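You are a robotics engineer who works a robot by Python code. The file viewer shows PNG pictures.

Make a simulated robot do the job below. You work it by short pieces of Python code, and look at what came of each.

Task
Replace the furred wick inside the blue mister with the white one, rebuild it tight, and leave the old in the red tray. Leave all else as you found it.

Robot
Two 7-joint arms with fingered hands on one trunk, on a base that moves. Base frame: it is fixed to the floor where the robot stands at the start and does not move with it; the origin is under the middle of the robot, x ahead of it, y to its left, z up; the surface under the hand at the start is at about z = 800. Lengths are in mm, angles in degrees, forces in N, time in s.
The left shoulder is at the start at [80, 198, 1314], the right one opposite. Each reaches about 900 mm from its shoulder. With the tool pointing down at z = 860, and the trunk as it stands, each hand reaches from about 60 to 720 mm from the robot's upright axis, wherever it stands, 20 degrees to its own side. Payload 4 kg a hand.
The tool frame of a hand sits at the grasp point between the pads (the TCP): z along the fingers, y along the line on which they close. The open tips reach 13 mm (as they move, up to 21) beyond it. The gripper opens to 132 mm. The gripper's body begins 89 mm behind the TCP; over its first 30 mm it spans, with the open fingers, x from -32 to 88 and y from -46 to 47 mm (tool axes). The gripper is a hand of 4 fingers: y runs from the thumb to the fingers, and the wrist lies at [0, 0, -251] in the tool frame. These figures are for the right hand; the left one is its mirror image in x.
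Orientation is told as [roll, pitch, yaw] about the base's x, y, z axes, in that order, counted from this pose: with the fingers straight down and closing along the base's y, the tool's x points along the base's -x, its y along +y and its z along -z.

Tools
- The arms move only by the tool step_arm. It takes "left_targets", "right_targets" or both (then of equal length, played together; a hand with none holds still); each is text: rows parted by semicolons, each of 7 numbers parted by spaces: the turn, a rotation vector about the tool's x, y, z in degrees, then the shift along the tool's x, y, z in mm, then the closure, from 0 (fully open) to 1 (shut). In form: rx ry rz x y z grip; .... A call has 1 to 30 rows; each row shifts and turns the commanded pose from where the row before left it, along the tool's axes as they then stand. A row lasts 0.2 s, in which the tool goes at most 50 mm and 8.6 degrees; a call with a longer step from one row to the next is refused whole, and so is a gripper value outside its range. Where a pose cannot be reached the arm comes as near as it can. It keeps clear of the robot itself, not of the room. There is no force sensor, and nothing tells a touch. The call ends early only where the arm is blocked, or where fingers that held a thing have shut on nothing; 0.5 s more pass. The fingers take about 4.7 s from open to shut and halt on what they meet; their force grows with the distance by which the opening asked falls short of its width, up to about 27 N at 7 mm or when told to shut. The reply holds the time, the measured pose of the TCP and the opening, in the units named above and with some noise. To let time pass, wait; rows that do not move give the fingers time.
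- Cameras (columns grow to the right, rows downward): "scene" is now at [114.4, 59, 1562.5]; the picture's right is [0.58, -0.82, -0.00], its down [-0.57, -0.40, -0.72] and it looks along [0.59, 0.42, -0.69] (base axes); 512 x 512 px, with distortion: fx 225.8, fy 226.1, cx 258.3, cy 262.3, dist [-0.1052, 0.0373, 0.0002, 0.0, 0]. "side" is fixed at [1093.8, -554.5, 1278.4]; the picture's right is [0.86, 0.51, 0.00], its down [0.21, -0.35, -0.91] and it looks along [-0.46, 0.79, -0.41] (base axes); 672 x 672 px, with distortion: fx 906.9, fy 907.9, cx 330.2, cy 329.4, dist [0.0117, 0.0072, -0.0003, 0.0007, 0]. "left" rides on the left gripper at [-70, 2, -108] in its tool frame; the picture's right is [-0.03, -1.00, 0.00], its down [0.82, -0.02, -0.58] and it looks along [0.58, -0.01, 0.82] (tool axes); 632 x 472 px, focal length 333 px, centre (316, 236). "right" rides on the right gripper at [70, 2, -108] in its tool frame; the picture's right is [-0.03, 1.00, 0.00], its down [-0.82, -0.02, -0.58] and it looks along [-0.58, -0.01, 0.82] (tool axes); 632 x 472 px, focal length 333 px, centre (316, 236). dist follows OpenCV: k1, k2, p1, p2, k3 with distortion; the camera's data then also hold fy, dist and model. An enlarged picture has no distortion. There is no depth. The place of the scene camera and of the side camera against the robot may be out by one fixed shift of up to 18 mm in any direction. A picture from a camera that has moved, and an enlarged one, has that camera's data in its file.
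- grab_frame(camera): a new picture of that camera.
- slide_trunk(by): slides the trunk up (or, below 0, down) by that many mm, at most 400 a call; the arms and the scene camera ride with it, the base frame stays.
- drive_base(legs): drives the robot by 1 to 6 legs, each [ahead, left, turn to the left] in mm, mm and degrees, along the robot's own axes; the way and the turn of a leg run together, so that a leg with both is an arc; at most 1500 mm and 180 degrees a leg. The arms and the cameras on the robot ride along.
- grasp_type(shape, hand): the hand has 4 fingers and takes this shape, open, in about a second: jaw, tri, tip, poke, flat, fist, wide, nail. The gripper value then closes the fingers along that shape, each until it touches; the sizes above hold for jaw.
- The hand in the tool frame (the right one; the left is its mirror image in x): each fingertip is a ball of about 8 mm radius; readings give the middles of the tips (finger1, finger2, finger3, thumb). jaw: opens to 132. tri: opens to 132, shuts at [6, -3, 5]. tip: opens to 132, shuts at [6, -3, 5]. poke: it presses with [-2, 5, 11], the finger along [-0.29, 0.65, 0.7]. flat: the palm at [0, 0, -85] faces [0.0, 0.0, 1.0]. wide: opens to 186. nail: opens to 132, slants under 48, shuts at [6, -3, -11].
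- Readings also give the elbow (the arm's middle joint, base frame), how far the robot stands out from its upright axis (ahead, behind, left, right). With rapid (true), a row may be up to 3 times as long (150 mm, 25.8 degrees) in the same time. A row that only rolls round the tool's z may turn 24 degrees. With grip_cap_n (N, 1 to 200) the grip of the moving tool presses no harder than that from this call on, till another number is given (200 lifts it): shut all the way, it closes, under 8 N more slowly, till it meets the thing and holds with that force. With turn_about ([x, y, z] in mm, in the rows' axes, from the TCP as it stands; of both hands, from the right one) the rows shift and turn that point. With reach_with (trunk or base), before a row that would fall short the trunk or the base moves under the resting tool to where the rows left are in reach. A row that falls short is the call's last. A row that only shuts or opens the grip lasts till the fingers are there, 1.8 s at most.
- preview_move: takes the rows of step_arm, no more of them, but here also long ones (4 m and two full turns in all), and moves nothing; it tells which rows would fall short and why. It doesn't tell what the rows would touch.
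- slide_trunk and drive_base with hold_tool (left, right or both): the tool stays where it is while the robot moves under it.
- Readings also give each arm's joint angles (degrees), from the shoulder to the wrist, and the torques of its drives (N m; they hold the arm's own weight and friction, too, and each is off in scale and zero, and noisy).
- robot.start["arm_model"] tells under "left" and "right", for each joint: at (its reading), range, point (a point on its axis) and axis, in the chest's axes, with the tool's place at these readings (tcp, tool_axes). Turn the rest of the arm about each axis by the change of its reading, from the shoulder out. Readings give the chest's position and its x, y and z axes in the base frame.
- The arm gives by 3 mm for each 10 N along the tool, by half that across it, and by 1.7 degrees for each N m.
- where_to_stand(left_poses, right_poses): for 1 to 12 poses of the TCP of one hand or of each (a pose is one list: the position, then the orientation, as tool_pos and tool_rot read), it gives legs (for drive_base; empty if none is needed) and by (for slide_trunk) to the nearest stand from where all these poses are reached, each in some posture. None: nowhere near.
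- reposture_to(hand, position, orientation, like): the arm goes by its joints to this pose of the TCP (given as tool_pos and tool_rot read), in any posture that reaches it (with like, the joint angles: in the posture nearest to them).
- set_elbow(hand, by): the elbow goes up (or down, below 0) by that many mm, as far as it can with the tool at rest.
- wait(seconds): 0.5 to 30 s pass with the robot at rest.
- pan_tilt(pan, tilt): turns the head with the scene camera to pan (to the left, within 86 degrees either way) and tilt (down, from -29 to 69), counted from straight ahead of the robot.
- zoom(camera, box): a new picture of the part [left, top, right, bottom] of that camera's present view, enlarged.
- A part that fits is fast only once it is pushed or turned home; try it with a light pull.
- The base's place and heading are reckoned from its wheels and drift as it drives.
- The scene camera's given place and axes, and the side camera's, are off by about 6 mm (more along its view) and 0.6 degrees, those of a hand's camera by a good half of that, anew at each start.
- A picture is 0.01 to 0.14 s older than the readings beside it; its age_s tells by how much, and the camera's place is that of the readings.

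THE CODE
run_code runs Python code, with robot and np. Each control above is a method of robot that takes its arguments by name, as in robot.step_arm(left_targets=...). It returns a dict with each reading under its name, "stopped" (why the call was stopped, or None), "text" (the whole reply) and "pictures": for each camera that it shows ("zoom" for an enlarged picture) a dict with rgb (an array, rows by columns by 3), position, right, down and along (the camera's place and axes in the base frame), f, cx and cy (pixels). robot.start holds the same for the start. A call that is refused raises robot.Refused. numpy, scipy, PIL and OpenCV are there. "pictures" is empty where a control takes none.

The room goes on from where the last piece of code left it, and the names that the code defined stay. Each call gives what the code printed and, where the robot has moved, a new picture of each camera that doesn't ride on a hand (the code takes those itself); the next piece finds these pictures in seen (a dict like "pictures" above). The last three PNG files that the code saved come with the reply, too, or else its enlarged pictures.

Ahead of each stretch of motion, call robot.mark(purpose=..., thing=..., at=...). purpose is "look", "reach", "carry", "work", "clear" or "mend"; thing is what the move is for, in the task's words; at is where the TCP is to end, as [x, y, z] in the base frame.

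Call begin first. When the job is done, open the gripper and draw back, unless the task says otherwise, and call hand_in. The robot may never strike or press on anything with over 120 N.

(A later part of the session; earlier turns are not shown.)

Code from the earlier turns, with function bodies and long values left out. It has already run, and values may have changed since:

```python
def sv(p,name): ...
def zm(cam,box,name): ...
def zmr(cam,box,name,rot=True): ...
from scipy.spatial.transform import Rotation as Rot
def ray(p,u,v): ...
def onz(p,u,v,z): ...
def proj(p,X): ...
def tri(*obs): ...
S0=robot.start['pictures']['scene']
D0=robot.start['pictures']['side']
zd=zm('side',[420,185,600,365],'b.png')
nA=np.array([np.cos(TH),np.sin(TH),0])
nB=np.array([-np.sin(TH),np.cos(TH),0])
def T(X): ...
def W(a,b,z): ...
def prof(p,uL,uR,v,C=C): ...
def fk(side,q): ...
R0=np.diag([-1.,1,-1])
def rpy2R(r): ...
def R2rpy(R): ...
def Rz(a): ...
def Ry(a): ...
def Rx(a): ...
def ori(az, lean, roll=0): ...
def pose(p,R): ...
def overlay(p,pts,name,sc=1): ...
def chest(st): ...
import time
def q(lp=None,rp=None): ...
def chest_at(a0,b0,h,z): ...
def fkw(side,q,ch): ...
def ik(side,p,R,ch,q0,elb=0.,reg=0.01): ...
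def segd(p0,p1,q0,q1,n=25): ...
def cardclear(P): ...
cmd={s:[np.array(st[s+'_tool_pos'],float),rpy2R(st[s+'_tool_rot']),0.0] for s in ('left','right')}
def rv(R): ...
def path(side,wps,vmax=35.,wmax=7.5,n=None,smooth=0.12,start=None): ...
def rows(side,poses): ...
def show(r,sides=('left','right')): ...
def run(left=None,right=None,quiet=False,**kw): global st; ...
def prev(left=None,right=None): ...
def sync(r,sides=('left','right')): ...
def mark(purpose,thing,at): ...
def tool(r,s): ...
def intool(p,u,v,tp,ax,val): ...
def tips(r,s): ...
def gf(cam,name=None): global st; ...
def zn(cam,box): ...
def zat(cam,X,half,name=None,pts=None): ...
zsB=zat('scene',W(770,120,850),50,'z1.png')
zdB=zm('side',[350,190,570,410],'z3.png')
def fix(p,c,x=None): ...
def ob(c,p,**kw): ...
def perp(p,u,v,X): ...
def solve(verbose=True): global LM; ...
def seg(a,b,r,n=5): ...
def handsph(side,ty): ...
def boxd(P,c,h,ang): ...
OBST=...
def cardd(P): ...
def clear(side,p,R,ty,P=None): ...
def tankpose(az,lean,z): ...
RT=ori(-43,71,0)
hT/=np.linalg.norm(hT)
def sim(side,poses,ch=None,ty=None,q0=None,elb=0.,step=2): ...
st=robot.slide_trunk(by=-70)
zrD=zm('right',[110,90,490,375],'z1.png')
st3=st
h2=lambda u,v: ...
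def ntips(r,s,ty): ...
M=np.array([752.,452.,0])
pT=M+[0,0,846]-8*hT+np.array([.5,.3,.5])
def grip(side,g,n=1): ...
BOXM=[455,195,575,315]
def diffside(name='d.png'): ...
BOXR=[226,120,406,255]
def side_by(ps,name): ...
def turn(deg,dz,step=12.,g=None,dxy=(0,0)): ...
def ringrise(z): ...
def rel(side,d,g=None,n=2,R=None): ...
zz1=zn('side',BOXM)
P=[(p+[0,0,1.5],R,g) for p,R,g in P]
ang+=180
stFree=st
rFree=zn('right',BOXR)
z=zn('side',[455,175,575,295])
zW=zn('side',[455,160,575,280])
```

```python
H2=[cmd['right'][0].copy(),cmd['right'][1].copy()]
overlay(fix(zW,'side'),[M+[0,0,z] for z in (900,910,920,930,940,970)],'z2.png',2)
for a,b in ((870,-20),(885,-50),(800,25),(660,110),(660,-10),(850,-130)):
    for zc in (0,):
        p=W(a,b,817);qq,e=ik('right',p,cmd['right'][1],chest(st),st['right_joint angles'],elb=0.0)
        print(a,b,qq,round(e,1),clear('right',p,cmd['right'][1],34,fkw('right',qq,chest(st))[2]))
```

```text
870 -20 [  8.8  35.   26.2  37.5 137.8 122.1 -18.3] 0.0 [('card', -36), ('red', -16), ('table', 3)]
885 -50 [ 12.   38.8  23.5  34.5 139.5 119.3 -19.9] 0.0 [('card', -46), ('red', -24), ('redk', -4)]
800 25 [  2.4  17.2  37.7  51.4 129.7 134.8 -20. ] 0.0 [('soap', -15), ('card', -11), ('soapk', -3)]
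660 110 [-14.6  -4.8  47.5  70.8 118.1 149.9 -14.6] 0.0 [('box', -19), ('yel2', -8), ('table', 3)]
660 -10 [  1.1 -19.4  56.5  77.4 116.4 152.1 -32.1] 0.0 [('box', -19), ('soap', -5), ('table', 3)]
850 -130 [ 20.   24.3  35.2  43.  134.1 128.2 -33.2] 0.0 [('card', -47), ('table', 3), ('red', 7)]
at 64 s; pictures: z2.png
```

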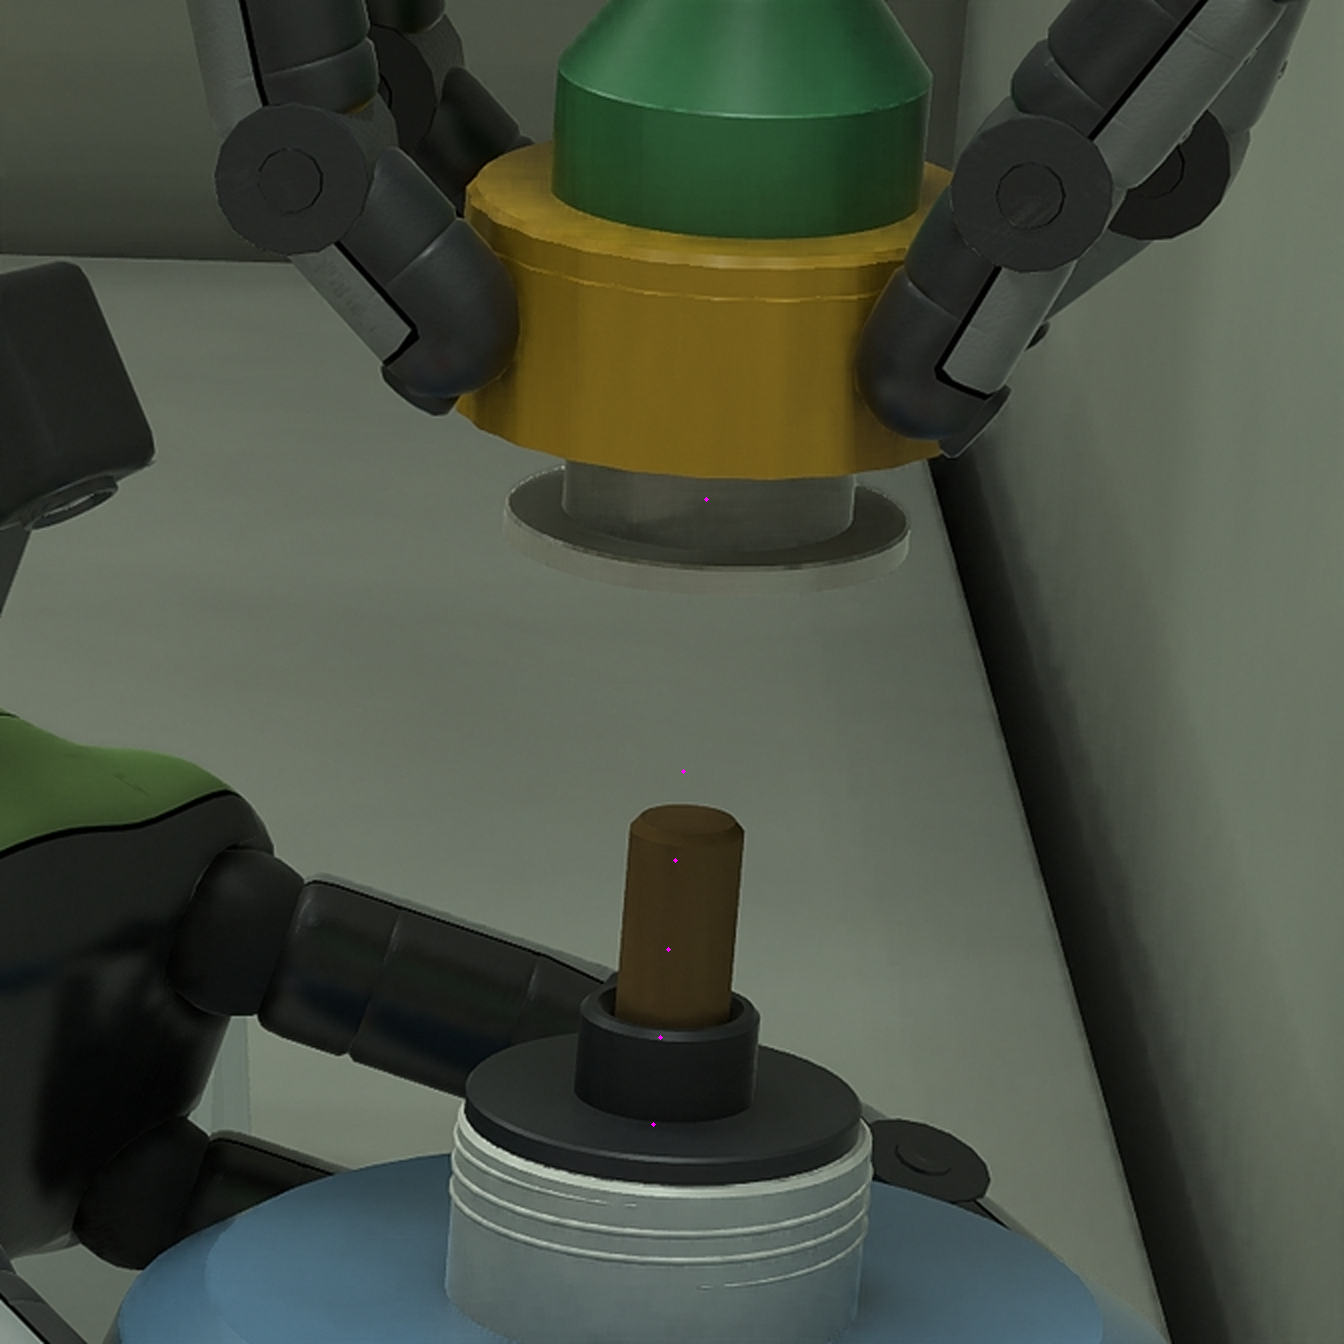

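```python
f=fix(seen['scene'],'scene');fd=fix(D0,'side')
print('box',[T(onz(f,u,v,808)) for u,v in [(206,334),(259,329),(262,373),(207,382)]])
print('card TL',T(tri((fix(S0,'scene'),322,270),(fd,284,158))[0]),T(tri((fix(S0,'scene'),465,292),(fd,150,334))[0]))
print('cardbase',T(onz(fd,328,398,801)),T(onz(fd,252,672,801)),'legs',T(onz(fd,305,436,802)),T(onz(fd,254,609,802)))
print('tray',[T(onz(fd,u,v,820)) for u,v in [(328,491),(512,502),(516,580),(308,566)]])
fr=fix(zrD,'right');print('red',[T(onz(fr,*h2(u,v),843)) for u,v in [(616,575),(770,558),(776,607),(708,675),(570,692),(556,643)]],'blue',[T(onz(fr,*h2(u,v),843)) for u,v in [(585,870),(773,872)]])
OBST['red']=([812,-51,822],[38,26,23],-12);OBST['blue']=([780,-185,822],[36,36,24],-10);OBST['bluek']=([780,-185,853],[9,9,9],0)
pL,RL=tool(st,'left');SL=handsph('left',64);PLs=fkw('left',st['left_joint angles'],chest(st))[2]
LS=np.r_[np.c_[pL+SL[:,:3]@RL.T,SL[:,3]],np.array(seg(PLs[4],PLs[5],48,8))]
LS=np.r_[LS,[[752,452,z,60] for z in (810,830,850)]]
def handgap(p,R,ty):
    S=handsph('right',ty);X=p+S[:,:3]@R.T
    return (np.linalg.norm(X[:,None]-LS[None,:,:3],axis=2)-S[:,3][:,None]-LS[None,:,3]).min()
res=[];t0=time.time()
for a in range(640,900,15):
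    for b in range(-20,230,15):
        p=W(a,b,817);best=None
        if min(boxd(T(p)[None],*o)[0] for n,o in OBST.items() if n!='table')<38: continue
        for yaw in range(-60,181,20):
            R=Rz(yaw)@R0;c=[x for x in clear('right',p,R,36) if x[0]!='table'][0];g=handgap(p,R,36)
            m=min(c[1],g)
            if best is None or m>best[0]: best=(m,yaw,c,round(g))
        if best[0]>0:
            R=Rz(best[1])@R0;qq,e=ik('right',p,R,chest(st),st['right_joint angles'],elb=.003)
            c=[x for x in clear('right',p,R,36,fkw('right',qq,chest(st))[2]) if x[0]!='table']
            res.append((min(best[0],c[0][1]),a,b,best,c,round(e,1)))
for r in sorted(res,key=lambda r:-r[0])[:12]: print(r)
print(time.time()-t0)
```

```text
box [array([645.9, 138. , 808. ]), array([633.6, -32.7, 808. ]), array([496.1, -16.2, 808. ]), array([498.3, 140.5, 808. ])]
card TL [ 626.1  -77.1 1065.1] [ 625.5 -494.3 1063.3]
cardbase [668.7 -74.  801. ] [ 672.1 -474.6  801. ] legs [ 657.2 -158.5  802. ] [ 660.2 -413.6  802. ]
tray [array([ 697.6, -277.9,  820. ]), array([ 856.9, -272.7,  820. ]), array([ 855.5, -375.3,  820. ]), array([ 696.5, -380.7,  820. ])]
red [array([804.7, -25.1, 843. ]), array([853.4, -32.1, 843. ]), array([850.6, -52.6, 843. ]), array([821.3, -76. , 843. ]), array([773.4, -70.5, 843. ]), array([776.5, -47.5, 843. ])] blue [array([ 746.3, -166.1,  843. ]), array([ 817.6, -188.6,  843. ])]
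(11, 880, 25, (np.float64(16.98210086934744), 120, ('red', 17), 17), [('card', 11), ('red', 17)], np.float64(0.0))
(6, 895, -20, (np.float64(14.866459722116787), 40, ('wall', 25), 15), [('card', 6), ('wall', 25)], np.float64(0.0))
(6, 895, -5, (6, 80, ('wall', 6), 11), [('wall', 6), ('card', 9)], np.float64(0.0))
(5, 895, 10, (5, -60, ('wall', 5), 18), [('wall', 5), ('red', 5)], np.float64(0.0))
(5, 895, 25, (5, -60, ('wall', 5), 15), [('wall', 5), ('card', 12)], np.float64(0.0))
(4, 835, 40, (np.float64(4.017766889043159), 100, ('soap', 16), 4), [('card', 4), ('soap', 16)], np.float64(0.0))
(4, 880, 10, (np.float64(11.438593357792982), 100, ('wall', 19), 11), [('card', 4), ('wall', 19)], np.float64(0.0))
(np.float64(2.5384565287180436), 880, 40, (np.float64(2.5384565287180436), -60, ('wall', 20), 3), [('card', 11), ('wall', 20)], np.float64(0.0))
(2, 820, 40, (2, 100, ('soap', 2), 4), [('soap', 2), ('card', 6)], np.float64(0.0))
(np.float64(1.690279745159927), 895, 40, (np.float64(1.690279745159927), -40, ('wall', 5), 2), [('wall', 5), ('red', 21)], np.float64(0.0))
(np.float64(0.3312932102606325), 895, 220, (np.float64(0.3312932102606325), 80, ('wall', 6), 0), [('wall', 6), ('lid', 6)], np.float64(41.2))
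(0, 670, -20, (2, 40, ('box', 2), 113), [('card', 0), ('box', 2)], np.float64(0.0))
2.8418078422546387
at 64 s; pictures: none, as the robot has not moved
```

```python
OBST['box']=([570,57,818],[74,86,22],-3)
def cardd(P):
    R=Ry(26.5);q=np.abs((P-np.array([559,-286,931]))@R)-np.array([3,211,150]);return np.linalg.norm(np.maximum(q,0),axis=1)
cTL=W(626,-77,1065);cTR=W(626,-495,1065)
def tankgap(p,R,ty):
    S=handsph('right',ty);X=p+S[:,:3]@R.T;r=np.linalg.norm(X[:,:2]-M[:2],axis=1)
    return (np.hypot(np.maximum(r-60,0),np.maximum(X[:,2]-875,0))-S[:,3]).min()
res=[]
for a in range(660,900,10):
    for b in range(50,240,10):
        p=W(a,b,817);best=None
        if min(boxd(T(p)[None],*o)[0] for n,o in OBST.items() if n!='table')<38 or np.linalg.norm(p[:2]-M[:2])<95: continue
        for yaw in range(-80,181,10):
            R=Rz(yaw)@R0;c=[x for x in clear('right',p,R,36) if x[0]!='table'][0];g=tankgap(p,R,36)
            m=min(c[1],g)
            if best is None or m>=best[0]: best=(round(m),yaw,c,round(g))
        if best[0]>4:
            R=Rz(best[1])@R0;qq,e=ik('right',p,R,chest(st),st['right_joint angles'])
            c=[x for x in clear('right',p,R,36,fkw('right',qq,chest(st))[2]) if x[0]!='table']
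            res.append((min(best[0],c[0][1]),a,b,best,c,round(e,1)))
for r in sorted(res,key=lambda r:-r[0])[:10]: print(r)
```

```text
(20, 730, 200, (20, 110, ('yel1', 20), 27), [('yel1', 20), ('yel2', 22)], np.float64(0.0))
(19, 740, 200, (19, 110, ('lid', 19), 19), [('lid', 19), ('yel1', 26)], np.float64(0.0))
(15, 830, 210, (15, -40, ('lid', 15), 15), [('lid', 15), ('yelk', 31)], np.float64(0.0))
(14, 720, 200, (14, 110, ('green', 14), 36), [('green', 14), ('yel1', 16)], np.float64(0.0))
(13, 720, 190, (13, 120, ('green', 13), 33), [('green', 13), ('yel1', 13)], np.float64(0.0))
(13, 750, 200, (13, 120, ('lid', 13), 17), [('lid', 13), ('yel1', 19)], np.float64(0.0))
(13, 820, 210, (13, -50, ('lid', 13), 13), [('lid', 13), ('yel1', 21)], np.float64(0.0))
(11, 760, 200, (11, -60, ('lid', 13), 11), [('lid', 13), ('yel1', 17)], np.float64(0.0))
(11, 860, 220, (11, -50, ('lid', 13), 11), [('lid', 13), ('wall', 39)], np.float64(19.1))
(8, 810, 200, (8, 140, ('lid', 8), 11), [('lid', 8), ('yelk', 9)], np.float64(0.0))
at 64 s; pictures: none, as the robot has not moved
```

```python
SPOT=W(735,201,0);RS=Rz(110)@R0
def pad(P,side,pre=0,n=None):
    P=[tuple(cmd[side])]*pre+P
    return P+[P[-1]]*((n or len(P))-len(P))
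def hh(PL,PR,tl=74,tr=30):
    out=[]
    for (p,R,g),(p2,R2,g2) in zip(PL,PR):
        A=handsph('left',tl);B=np.r_[handsph('right',tr),[[0,0,10,28]]]
        XA=p+A[:,:3]@R.T;XB=p2+B[:,:3]@R2.T
        out.append(round((np.linalg.norm(XA[:,None]-XB[None],axis=2)-A[:,3][:,None]-B[None,:,3]).min()))
    return out
LPARK=(W(670,335,990),ori(-45,78,0),0)
s0=(cmd['left'][0],cmd['left'][1],0)
PL=path('left',[(pT-25*hT+[0,0,35],RT,0),(pT-105*hT+[0,0,100],RT,0),LPARK],start=s0,vmax=32)
PR=path('right',[(W(800,163,985),Rz(105)@R0,None),(SPOT+[0,0,915],RS,None),(SPOT+[0,0,850],RS,None)],vmax=28)
PR=pad(PR,'right',6);PL=pad(PL,'left',0,len(PR))
print(len(PL),hh(PL,PR));sim('left',PL[:14],step=1);sim('right',PR[6:],step=2);prev(PL,PR);
```

```text
17 [38, 42, 57, 69, 70, 77, 86, 85, 81, 78, 79, 80, 75, 67, 73, 76, 79]
0 [859.2 131.9 854.9] [-14.2  23.2  19.1  44.   83.6 -58.1  27.2] 0.0 [('yel1', 11), ('yel2', 12), ('yelk', 14)]
1 [849.6 140.8 872.7] [-13.   18.9  23.5  48.2  81.8 -61.3  32.6] 0.0 [('yelk', 11), ('yel2', 18), ('yel1', 18)]
2 [834.5 154.8 893.4] [-11.2  13.8  28.3  53.3  80.9 -65.8  38.4] 0.0 [('yelk', 18), ('yel1', 28), ('yel2', 30)]
3 [817.8 170.4 912. ] [ -9.    9.3  32.4  57.9  81.  -70.5  43. ] 0.0 [('yelk', 28), ('yel1', 40), ('yel2', 42)]
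4 [801.1 186.1 930.6] [ -6.7   5.5  36.   61.9  81.9 -75.2  47.2] 0.0 [('yelk', 41), ('handle', 51), ('yel1', 57)]
5 [783.8 203.2 946.3] [ -4.    2.2  39.   65.3  83.7 -79.9  50.3] 0.0 [('yelk', 57), ('handle', 59), ('trays', 70)]
6 [765.3 224.3 954.5] [ -0.5  -0.4  40.4  67.7  87.8 -84.1  50.8] 0.0 [('handle', 59), ('trays', 67), ('yelk', 70)]
7 [746.7 246.  961.4] [  3.4  -2.6  41.6  69.5  92.1 -88.5  51.2] 0.0 [('handle', 61), ('trays', 65), ('lid', 86)]
8 [728.  267.7 968.4] [  7.3  -4.3  42.6  70.8  96.6 -93.1  51.9] 0.0 [('trays', 64), ('handle', 67), ('lid', 93)]
9 [709.3 289.4 975.4] [ 11.4  -5.6  43.6  71.7 101.3 -97.8  52.7] 0.0 [('trays', 63), ('handle', 74), ('greenk', 99)]
10 [690.6 311.1 982.3] [  15.6   -6.4   44.4   72.   106.2 -102.8   53.9] 0.0 [('trays', 64), ('handle', 83), ('greenk', 104)]
11 [676.5 327.4 987.6] [  18.7   -6.7   45.    71.9  110.  -106.6   55. ] 0.0 [('trays', 64), ('handle', 94), ('greenk', 112)]
12 [670. 335. 990.] [  20.1   -6.7   45.2   71.8  111.8 -108.4   55.6] 0.0 [('trays', 65), ('handle', 100), ('lid', 115)]
13 [670. 335. 990.] [  20.1   -6.7   45.2   71.8  111.8 -108.4   55.6] 0.0 [('trays', 65), ('handle', 100), ('lid', 115)]
0 [861.7 127.7 993.2] [ -5.2  54.4  31.8  24.2 123.9 142.7 -18.8] 0.0 [('wall', 42), ('card', 67), ('yelk', 146)]
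2 [820.9 151.  987.8] [ -9.   43.3  44.7  25.  119.4 148.5 -22.5] 0.0 [('card', 68), ('wall', 83), ('yelk', 121)]
4 [781.1 174.  964.7] [-13.1  33.4  51.7  28.6 118.  150.1 -22.7] 0.0 [('card', 73), ('yelk', 90), ('yel1', 105)]
6 [746.9 194.  927.8] [-16.8  25.7  52.2  34.9 119.7 148.1 -19.9] 0.0 [('yelk', 59), ('yel1', 73), ('yel2', 73)]
8 [735.  201.  879.8] [-18.1  22.9  45.9  40.7 125.3 140.9 -13.9] 0.0 [('yelk', 27), ('lid', 29), ('yel1', 31)]
10 [735. 201. 850.] [-18.1  22.9  41.   42.6 129.3 135.3  -9.9] 0.0 [('lid', 18), ('yel1', 18), ('yel2', 20)]
every row is in reach
left fingertips at the last pose, as now bent (base frame): [[518.0, 625.0, 1006.0], [511.0, 627.0, 971.0], [463.0, 510.0, 971.0], [469.0, 505.0, 1006.0]]
right fingertips at the last pose, as now bent (base frame): [[580.0, 446.0, 846.0], [567.0, 479.0, 846.0], [615.0, 497.0, 846.0], [626.0, 462.0, 846.0]]
at 64 s; pictures: scene, side
```

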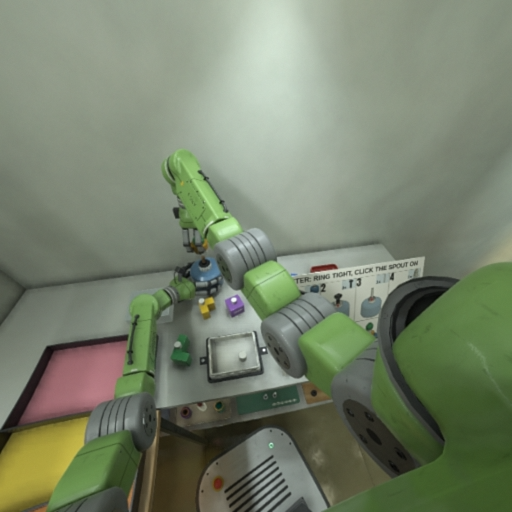

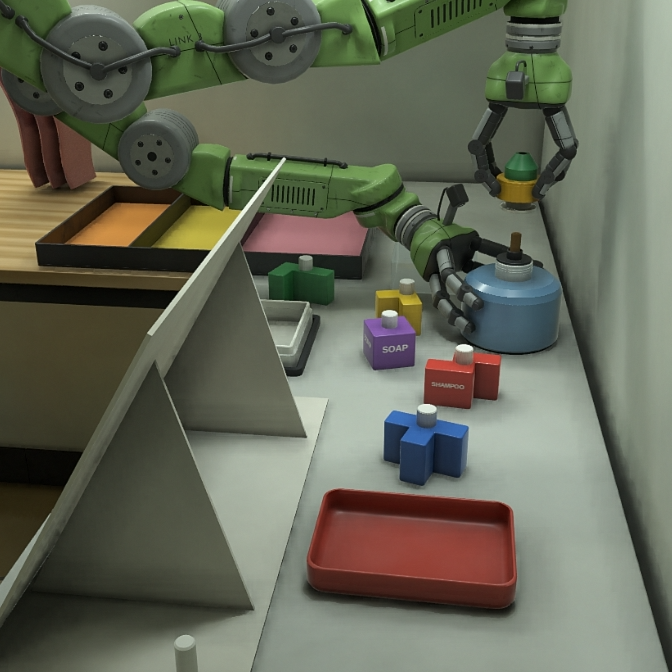

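```python
mark('clear','tank of the blue mister',pT)
run(left=grip('left',0.0,1),quiet=True);print(st['left_grip_width']);assert st['left_grip_width']>128
mark('carry','ring, head and spout of the blue mister',SPOT+[0,0,816])
run(PL,PR)
zS=zat('side',SPOT+[0,0,840],60,'z1.png');zS2=zat('scene',SPOT+[0,0,830],35,'z2.png');pl=gf('left','l.png')
print('foot',prof(fix(zd,'side'),155,503,562,C=M),'table at soap',tri((fix(zdB,'side'),72,549),(fix(zsB,'scene'),439,318)),tri((fix(zdB,'side'),197,537),(fix(zrD,'right'),*h2(445,421))))
```

```text
131.2
left pos [483.4 570.4 988.5] bench [667.8 336.2 988.5] rot [-0.7, -77.9, -21.5] w 131.3 err [-2.4  0.2 -1.5] [-0.1  0.1 -0.2]
   q [20.2, -8.0, 46.8, 71.6, 111.8, -108.8, 55.9] tq [-1.35, 10.39, 10.95, 5.85, 0.93, 0.93, 0.06] elbow [262.1 317.3 971.8]
right pos [597.3 470.9 851. ] bench [733.8 200.1 851. ] rot [0.1, 0.0, 110.2] w 37.7 err [-0.7 -1.3  1. ] [-0.   0.1  0.2]
   q [-18.0, 22.0, 40.9, 44.5, 128.3, 136.9, -11.3] tq [-0.81, 12.45, 9.24, 7.57, -0.09, 0.04, -0.04] elbow [ 492.4   14.  1046.7]
chest [144.8, 101.0, 1245.9] base [141.9, 97.8, 42.8] card [155, 165, 296] t 69.6
foot (array([753.5, 452.5, 799.6]), np.float64(115.3)) table at soap (array([653.6, 282. , 799.8]), [0.5, 0.5]) (array([689.6, 315. , 799.7]), [0.2, 0.2])
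at 70 s; pictures: scene, side, z1.png, z2.png, l.png
```

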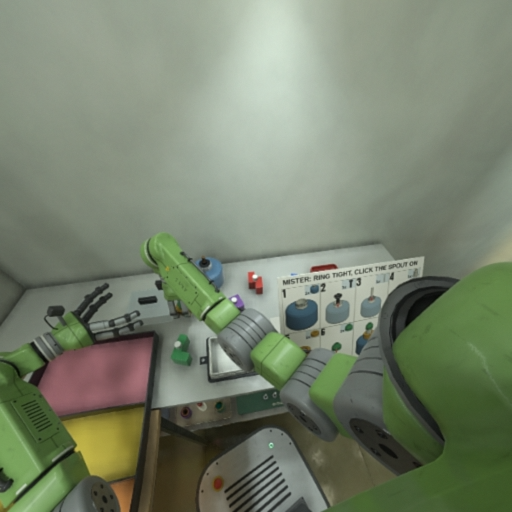

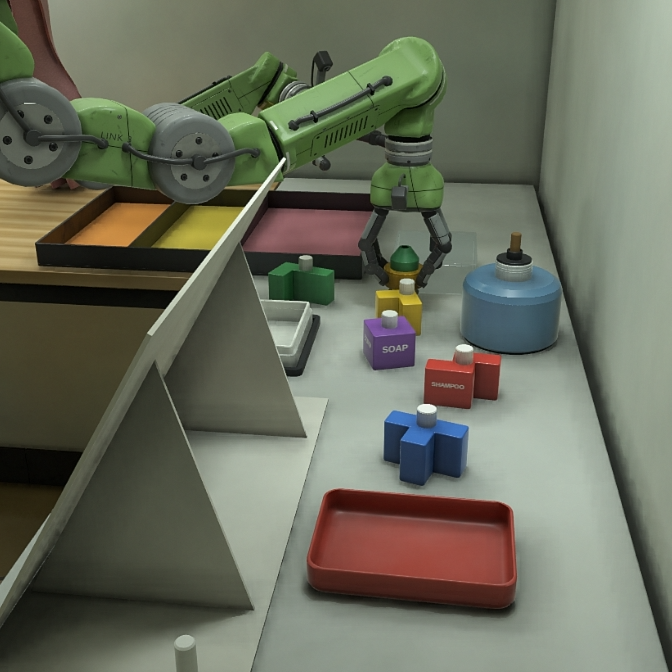

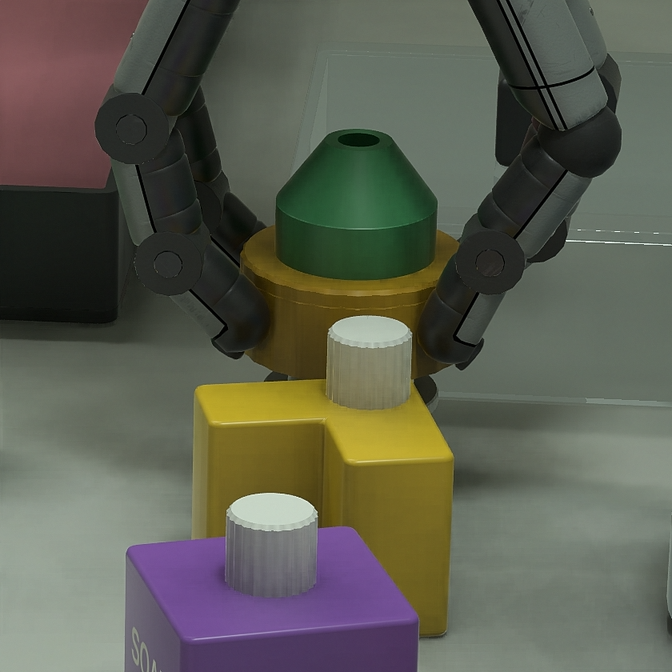

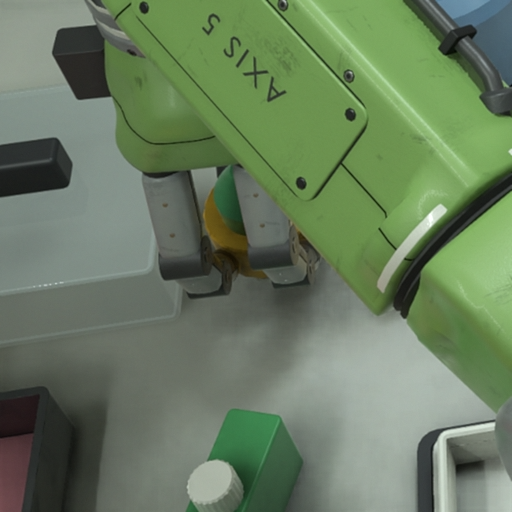

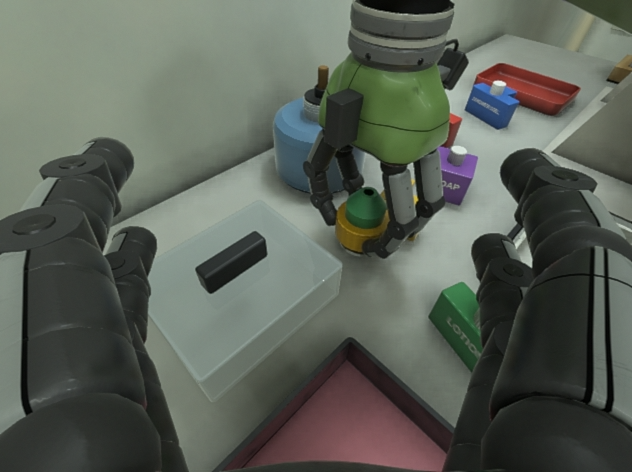

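```python
mark('carry','ring, head and spout of the blue mister',SPOT+[0,0,815])
p0=cmd['right'][0].copy()
run(right=[(p0+[0,0,z-850],RS,0.78) for z in (845,838,832,828,824,820,817,815.3)])
zl1=zat('left',SPOT+[0,0,830],70)
SET=[cmd['right'][0].copy(),RS.copy()];rSet=zn('right',[186,110,446,400])
mark('clear','ring, head and spout of the blue mister',SPOT+[0,0,815])
run(right=grip('right',0.6,1))
zl2=zat('left',SPOT+[0,0,830],70);side_by([zl1,zl2],'z1.png');pr=gf('right','r.png')
```

```text
right pos [598.1 471.5 817.4] bench [734.8 200.3 817.4] rot [0.0, 0.0, 110.2] w 37.7 err [ 0.1 -0.7  2.1] [0.  0.  0.2]
   q [-18.1, 22.8, 35.0, 45.8, 133.0, 130.0, -6.6] tq [-0.63, 11.82, 8.65, 6.49, -0.22, 0.01, -0.03] elbow [ 490.8   17.  1037. ]
chest [144.6, 101.0, 1245.9] base [141.9, 97.8, 42.8] card [159, 169, 297] t 72.4
right pos [597.9 471.  815.6] bench [734.4 199.9 815.6] rot [0.1, 0.0, 110.2] w 52.5 err [-0.1 -1.2  0.3] [-0.   0.1  0.2]
   q [-18.0, 22.9, 34.8, 45.7, 133.1, 129.9, -6.5] tq [-0.9, 12.0, 8.95, 7.05, -0.18, 0.01, -0.05] elbow [ 491.3   13.6 1032.2]
chest [144.8, 101.0, 1245.8] base [141.9, 97.8, 42.8] card [158, 168, 297] t 73.9
at 74 s; pictures: scene, side, z1.png, r.png
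```

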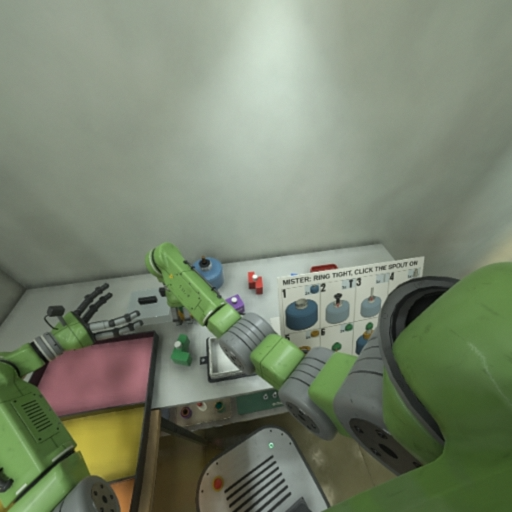

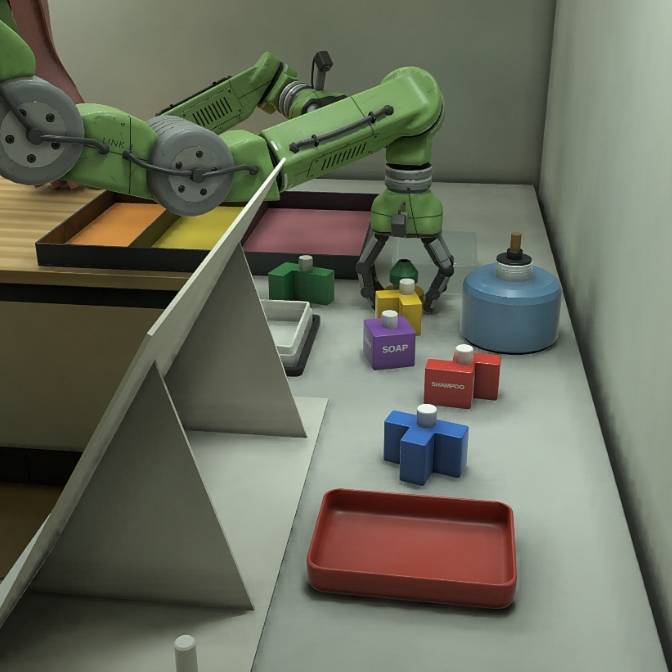

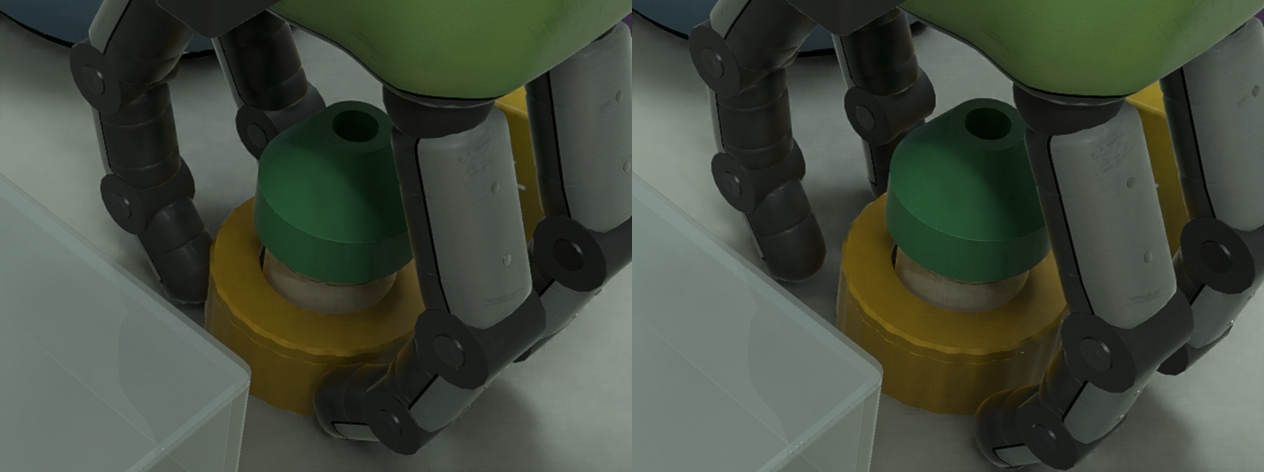

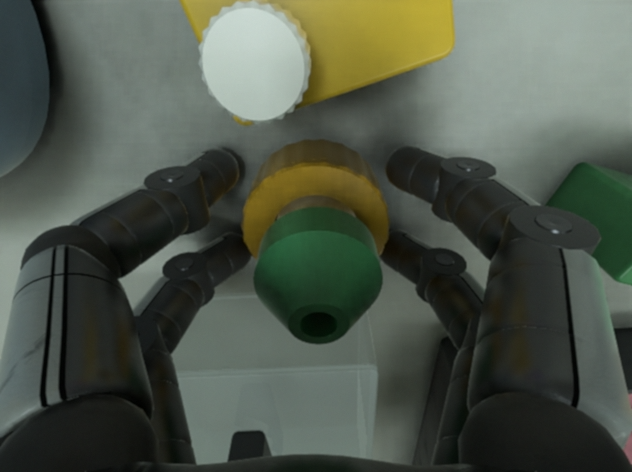

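```python
rRel=pr
RW=Rz(23)@R0;M=np.array([753.,452.5,0])
PR=path('right',[(SPOT+[0,0,895],RS,0.6),(W(790,172,950),Rz(70)@R0,0.68),(M+18*nA+[0.4,0.8,955],RW,0.76)],vmax=30,wmax=8)
sim('right',PR,step=3)
mark('reach','furred wick',M+18*nA+[0,0,929])
run(right=PR);print(st['right_fingertips'])
zdF=zn('side',[470,165,590,285]);overlay(fix(zdF,'side'),[M+[0,0,z] for z in (914,934.5)]+list(tips(st,'right')),'z1.png')
zrF=zn('right',[226,60,406,195]);overlay(fix(zrF,'right'),[M+[0,0,z] for z in (914,934.5)]+list(tips(st,'right')),'z2.png')
zlF=zat('left',M+[0,0,930],55);overlay(fix(zlF,'left'),[M+[0,0,z] for z in (914,934.5)]+list(tips(st,'right')),'z3.png')
for z,c in((zdF,'side'),(zrF,'right'),(zlF,'left')): print(proj(fix(z,c),M+[0,0,934.5]))
```

```text
0 [735.  201.  825.3] [-18.   23.3  35.8  45.1 132.  131.5  -7.4] 0.0 [('table', 11), ('lid', 19), ('yel1', 23)]
3 [739.2 198.8 896.7] [-17.6  23.7  47.4  40.  122.6 144.5 -14.8] 0.0 [('yelk', 38), ('lid', 43), ('yel1', 47)]
6 [769.7 182.7 929.7] [-14.3  30.6  44.5  38.5 118.3 149.9   0.5] 0.0 [('yelk', 62), ('card', 68), ('yel1', 75)]
9 [807.  163.5 950.9] [-10.6  39.9  35.9  38.3 117.  151.4  18.4] 0.0 [('card', 55), ('yelk', 83), ('yel1', 96)]
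12 [855.  139.6 953.3] [ -6.4  53.3  19.3  38.3 123.  144.   43. ] 0.0 [('card', 43), ('wall', 65), ('yelk', 111)]
15 [888.6 122.9 955. ] [ -3.7  65.6   6.3  33.9 130.3 134.   63.6] 0.0 [('wall', 31), ('card', 53), ('table', 141)]
right pos [770.7 461.6 955.3] bench [889.8 123.8 955.3] rot [0.3, -0.2, 23.0] w 31.3 err [0.7 1.3 0.3] [ 0.4 -0.1  0. ]
   q [-3.6, 66.5, 1.7, 39.3, 128.7, 136.6, 61.7] tq [-1.61, 16.66, 8.76, 6.38, -0.18, 0.05, -0.1] elbow [ 610.2    0.4 1153. ]
chest [145.0, 102.1, 1246.8] base [141.9, 97.8, 42.8] card [118, 166, 337] t 77.7
[[18.4, 22.8, 4.7], [-18.0, 24.3, 4.9], [-18.5, -23.8, 4.8], [19.3, -23.6, 5.1]]
[[260.6 382. ]]
[[311.7 320.7]]
[[321.7 197.7]]
at 78 s; pictures: scene, side, z1.png, z2.png, z3.png
```

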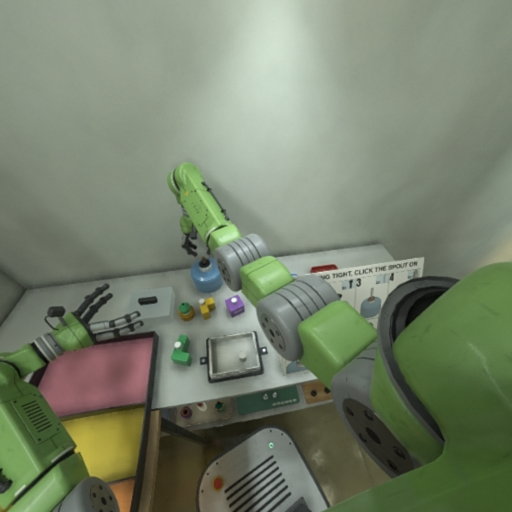

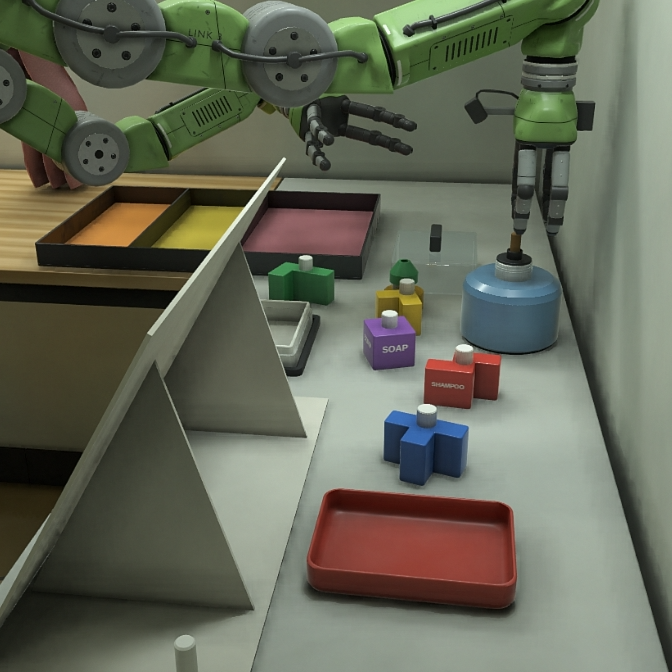

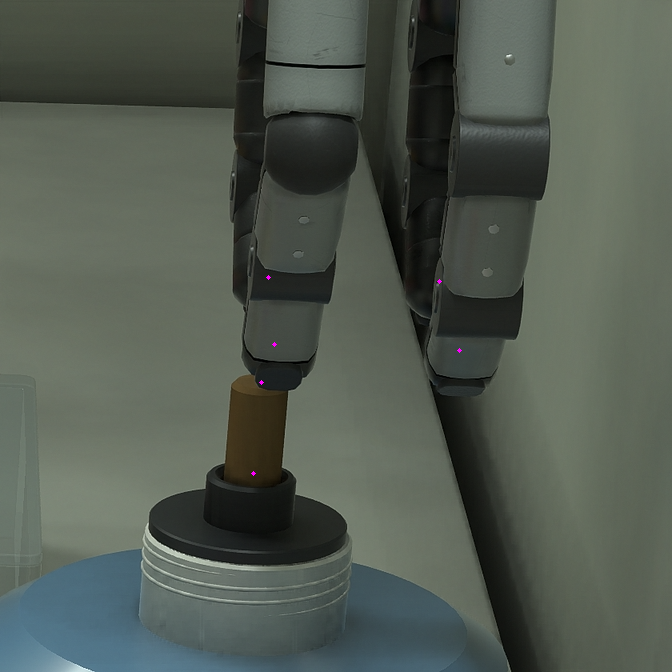

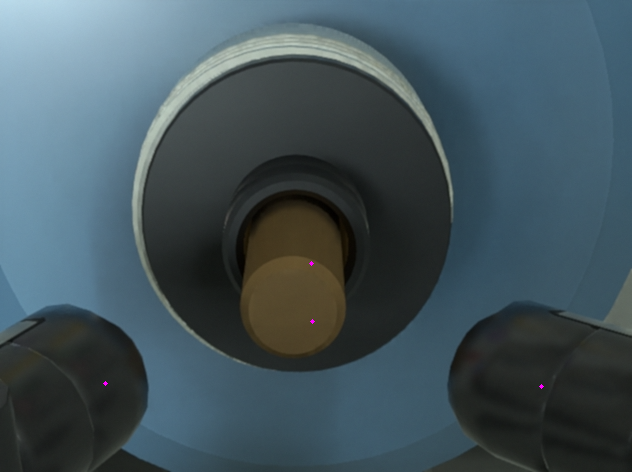

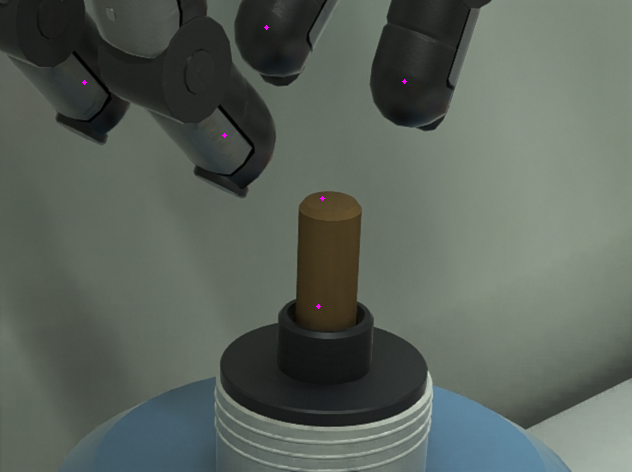

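```python
def camtool(side,pairs):
    Ps=[];As=[]
    for r,p in pairs:
        t,R=tool(r,side);Ps.append(R.T@(p['position']-t));As.append(R.T@np.array([p['right'],p['down'],p['along']]).T)
    return np.mean(Ps,0),Rot.from_matrix(As).mean().as_matrix(),np.array(Ps)
cp,cA,al=camtool('right',[(robot.start,robot.start['pictures']['right']),(st3,zrD),(stFree,rFree),(st,zrF)]);print(al,np.round(cA,4).tolist())
cp=np.array([70,2,-108.])
def inhand(p):
    q=dict(p);q.update(position=cp,right=cA[:,0],down=cA[:,1],along=cA[:,2]);return fix(q,'right')
def rep(p,t,R):
    q=dict(p);A=R@cA;q.update(position=t+R@cp,right=A[:,0],down=A[:,1],along=A[:,2]);return fix(q,'right')
print('wick top in hand',onz(inhand(zrF),293,308,21),'mouth',onz(inhand(zrF),296,248,41.3))
print('tips in hand',onz(inhand(zrF),66,386,2.5),onz(inhand(zrF),530,383,2.5))
print('wick top',T(tri((fix(zdF,'side'),260,384),(fix(zlF,'left'),330.5,204))[0]))
print('mouth',tri((fix(zdF,'side'),251,477),(fix(zlF,'left'),326,317)))
```

```text
[[  68.4    0.7 -108.6]
 [  69.6    2.  -107. ]
 [  70.9    2.4 -108.8]
 [  70.5   -0.3 -109.6]] [[-0.0254, -0.816, -0.5775], [0.9997, -0.0205, -0.015], [0.0004, -0.5777, 0.8163]]
wick top in hand [21.1 -1.1 21. ] mouth [21.6 -0.9 41.3]
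tips in hand [ 20.1 -24.3   2.5] [19.6 23.4  2.5]
wick top [869.3 121.  933.8]
mouth (array([752.5, 451.3, 912.7]), [0.8, 0.8])
at 78 s; pictures: none, as the robot has not moved
```

```python
pW=cmd['right'][0]-1.8*nA-0.5*nB;pW[2]=928
mark('reach','furred wick',pW)
run(right=path('right',[(pW,RW,0.8)],n=4))
z=zn('right',[226,90,406,225]);zd1=zn('side',[470,185,590,305]);zl1=zat('left',M+[0,0,930],55)
sv(z,'z1.png');sv(zd1,'z2.png');sv(zl1,'z3.png');zrG=z
```

```text
right pos [766.9 459.  927.5] bench [885.3 122.9 927.5] rot [0.3, -0.1, 23.1] w 25.1 err [-1.6 -0.2 -0.5] [0.3 0.  0.1]
   q [-3.7, 64.1, 0.4, 41.0, 131.1, 133.1, 64.1] tq [-0.67, 16.77, 8.98, 7.23, -0.11, 0.04, -0.01] elbow [ 602.7   -2.3 1136.9]
chest [144.9, 102.1, 1246.8] base [141.9, 97.8, 42.8] card [106, 153, 329] t 79.7
at 80 s; pictures: scene, side, z1.png, z2.png, z3.png
```

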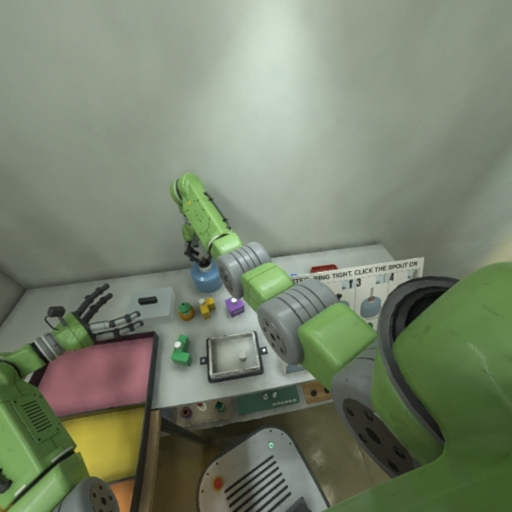

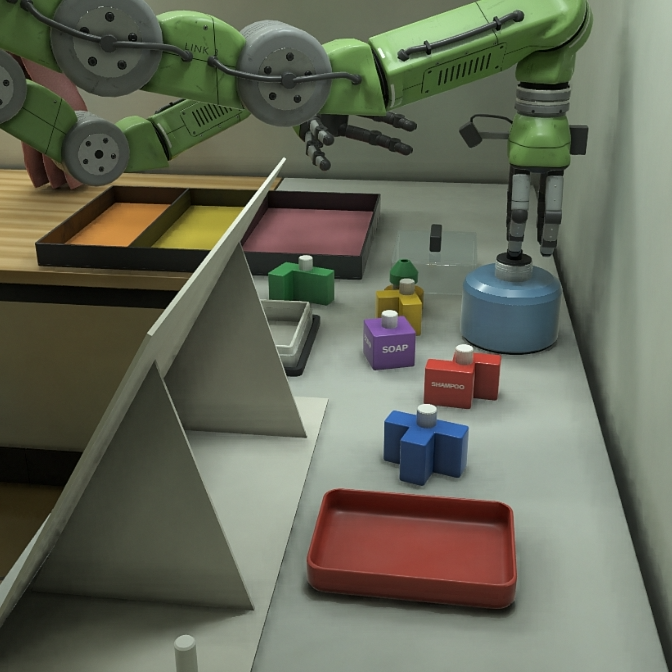

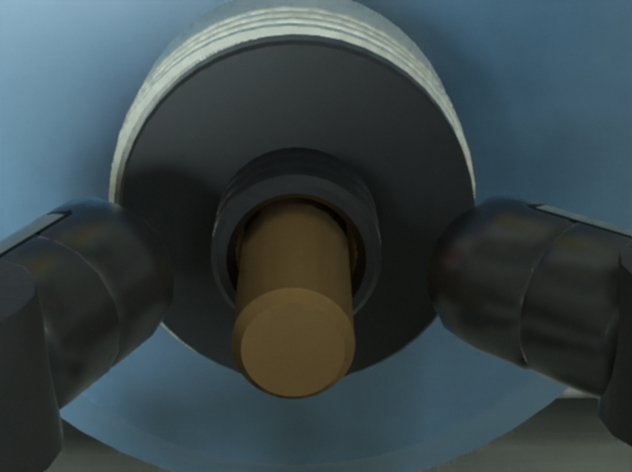

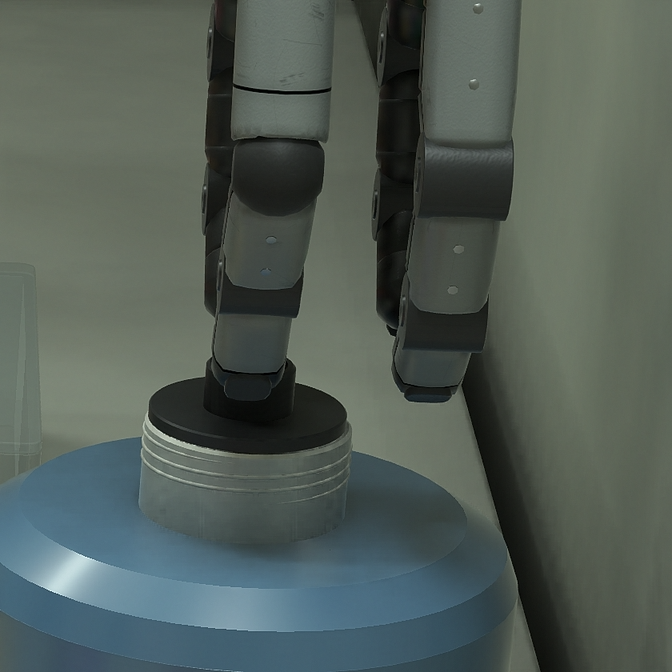

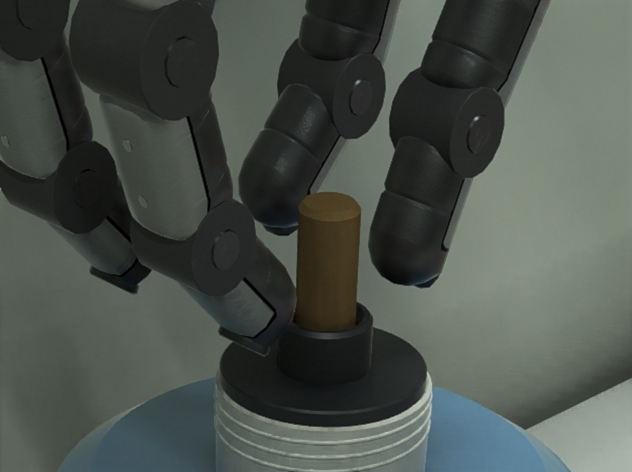

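```python
fl=fix(zl1,'left');fd=fix(zd1,'side');t,R=tool(st,'right');fr=rep(zrG,t,R)
wt=tri((fl,330,205),(fr,294,348),(fix(zdF,'side'),260,384));mo=tri((fl,326,317),(fr,296,252),(fix(zdF,'side'),251,477))
th=tri((fl,409,245),(fr,92,278),(fd,251,350));f1=tri((fl,258,303),(fr,510,276))
for n,x in (('top',wt),('mouth',mo),('thumb',th),('f1',f1)): print(n,T(x[0]),x[1])
print(T(tri((fl,330,205),(fr,294,348))[0]),T(tri((fl,409,245),(fr,92,278))[0]),st['right_fingertips'])
```

```text
top [869.1 121.7 933.8] [0.7, 0.4, 0.9]
mouth [868.5 121.9 912.6] [0.5, 0.8, 1.2]
thumb [866.6 100.9 922.4] [1.2, 0.6, 1.7]
f1 [865.6 144.1 922.8] [0.8, 0.8]
[868.5 121.8 933.7] [866.3 100.5 921.3] [[17.9, 20.9, 5.1], [-18.6, 21.4, 5.4], [-17.9, -20.7, 5.0], [19.5, -21.4, 5.1]]
at 80 s; pictures: none, as the robot has not moved
```

```python
pW=cmd['right'][0]+1.7*nA-0.5*nB+[0,0,1.8]
mark('reach','furred wick',pW)
run(right=[(pW,RW,0.82),(pW,RW,0.82),(pW,RW,1.0),(pW,RW,1.0)],grip_cap_n=12)
print(st['right_fingertips'])
z=zn('right',[226,90,406,225]);zd1=zn('side',[470,185,590,305]);zl1=zat('left',M+[0,0,930],55)
sv(z,'z1.png');sv(zd1,'z2.png');sv(zl1,'z3.png');zrH=z;stW=st
```

```text
right pos [769.3 460.2 929.9] bench [888.  123.  929.9] rot [0.3, -0.1, 23.1] w 2.4 err [-1.   0.8  0.1] [0.3 0.  0.1]
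   q [-3.6, 64.8, 0.1, 40.4, 131.3, 132.8, 64.2] tq [-1.21, 15.95, 9.28, 7.43, -0.07, 0.09, -0.07] elbow [ 603.4   -1.8 1136.9]
chest [144.9, 102.0, 1246.8] base [141.9, 97.8, 42.8] card [108, 155, 330] t 82.0
[[18.0, 13.0, 4.9], [-17.8, 4.6, 3.9], [-17.9, -6.1, 3.7], [19.8, -9.7, 5.1]]
at 82 s; pictures: scene, side, z1.png, z2.png, z3.png
```

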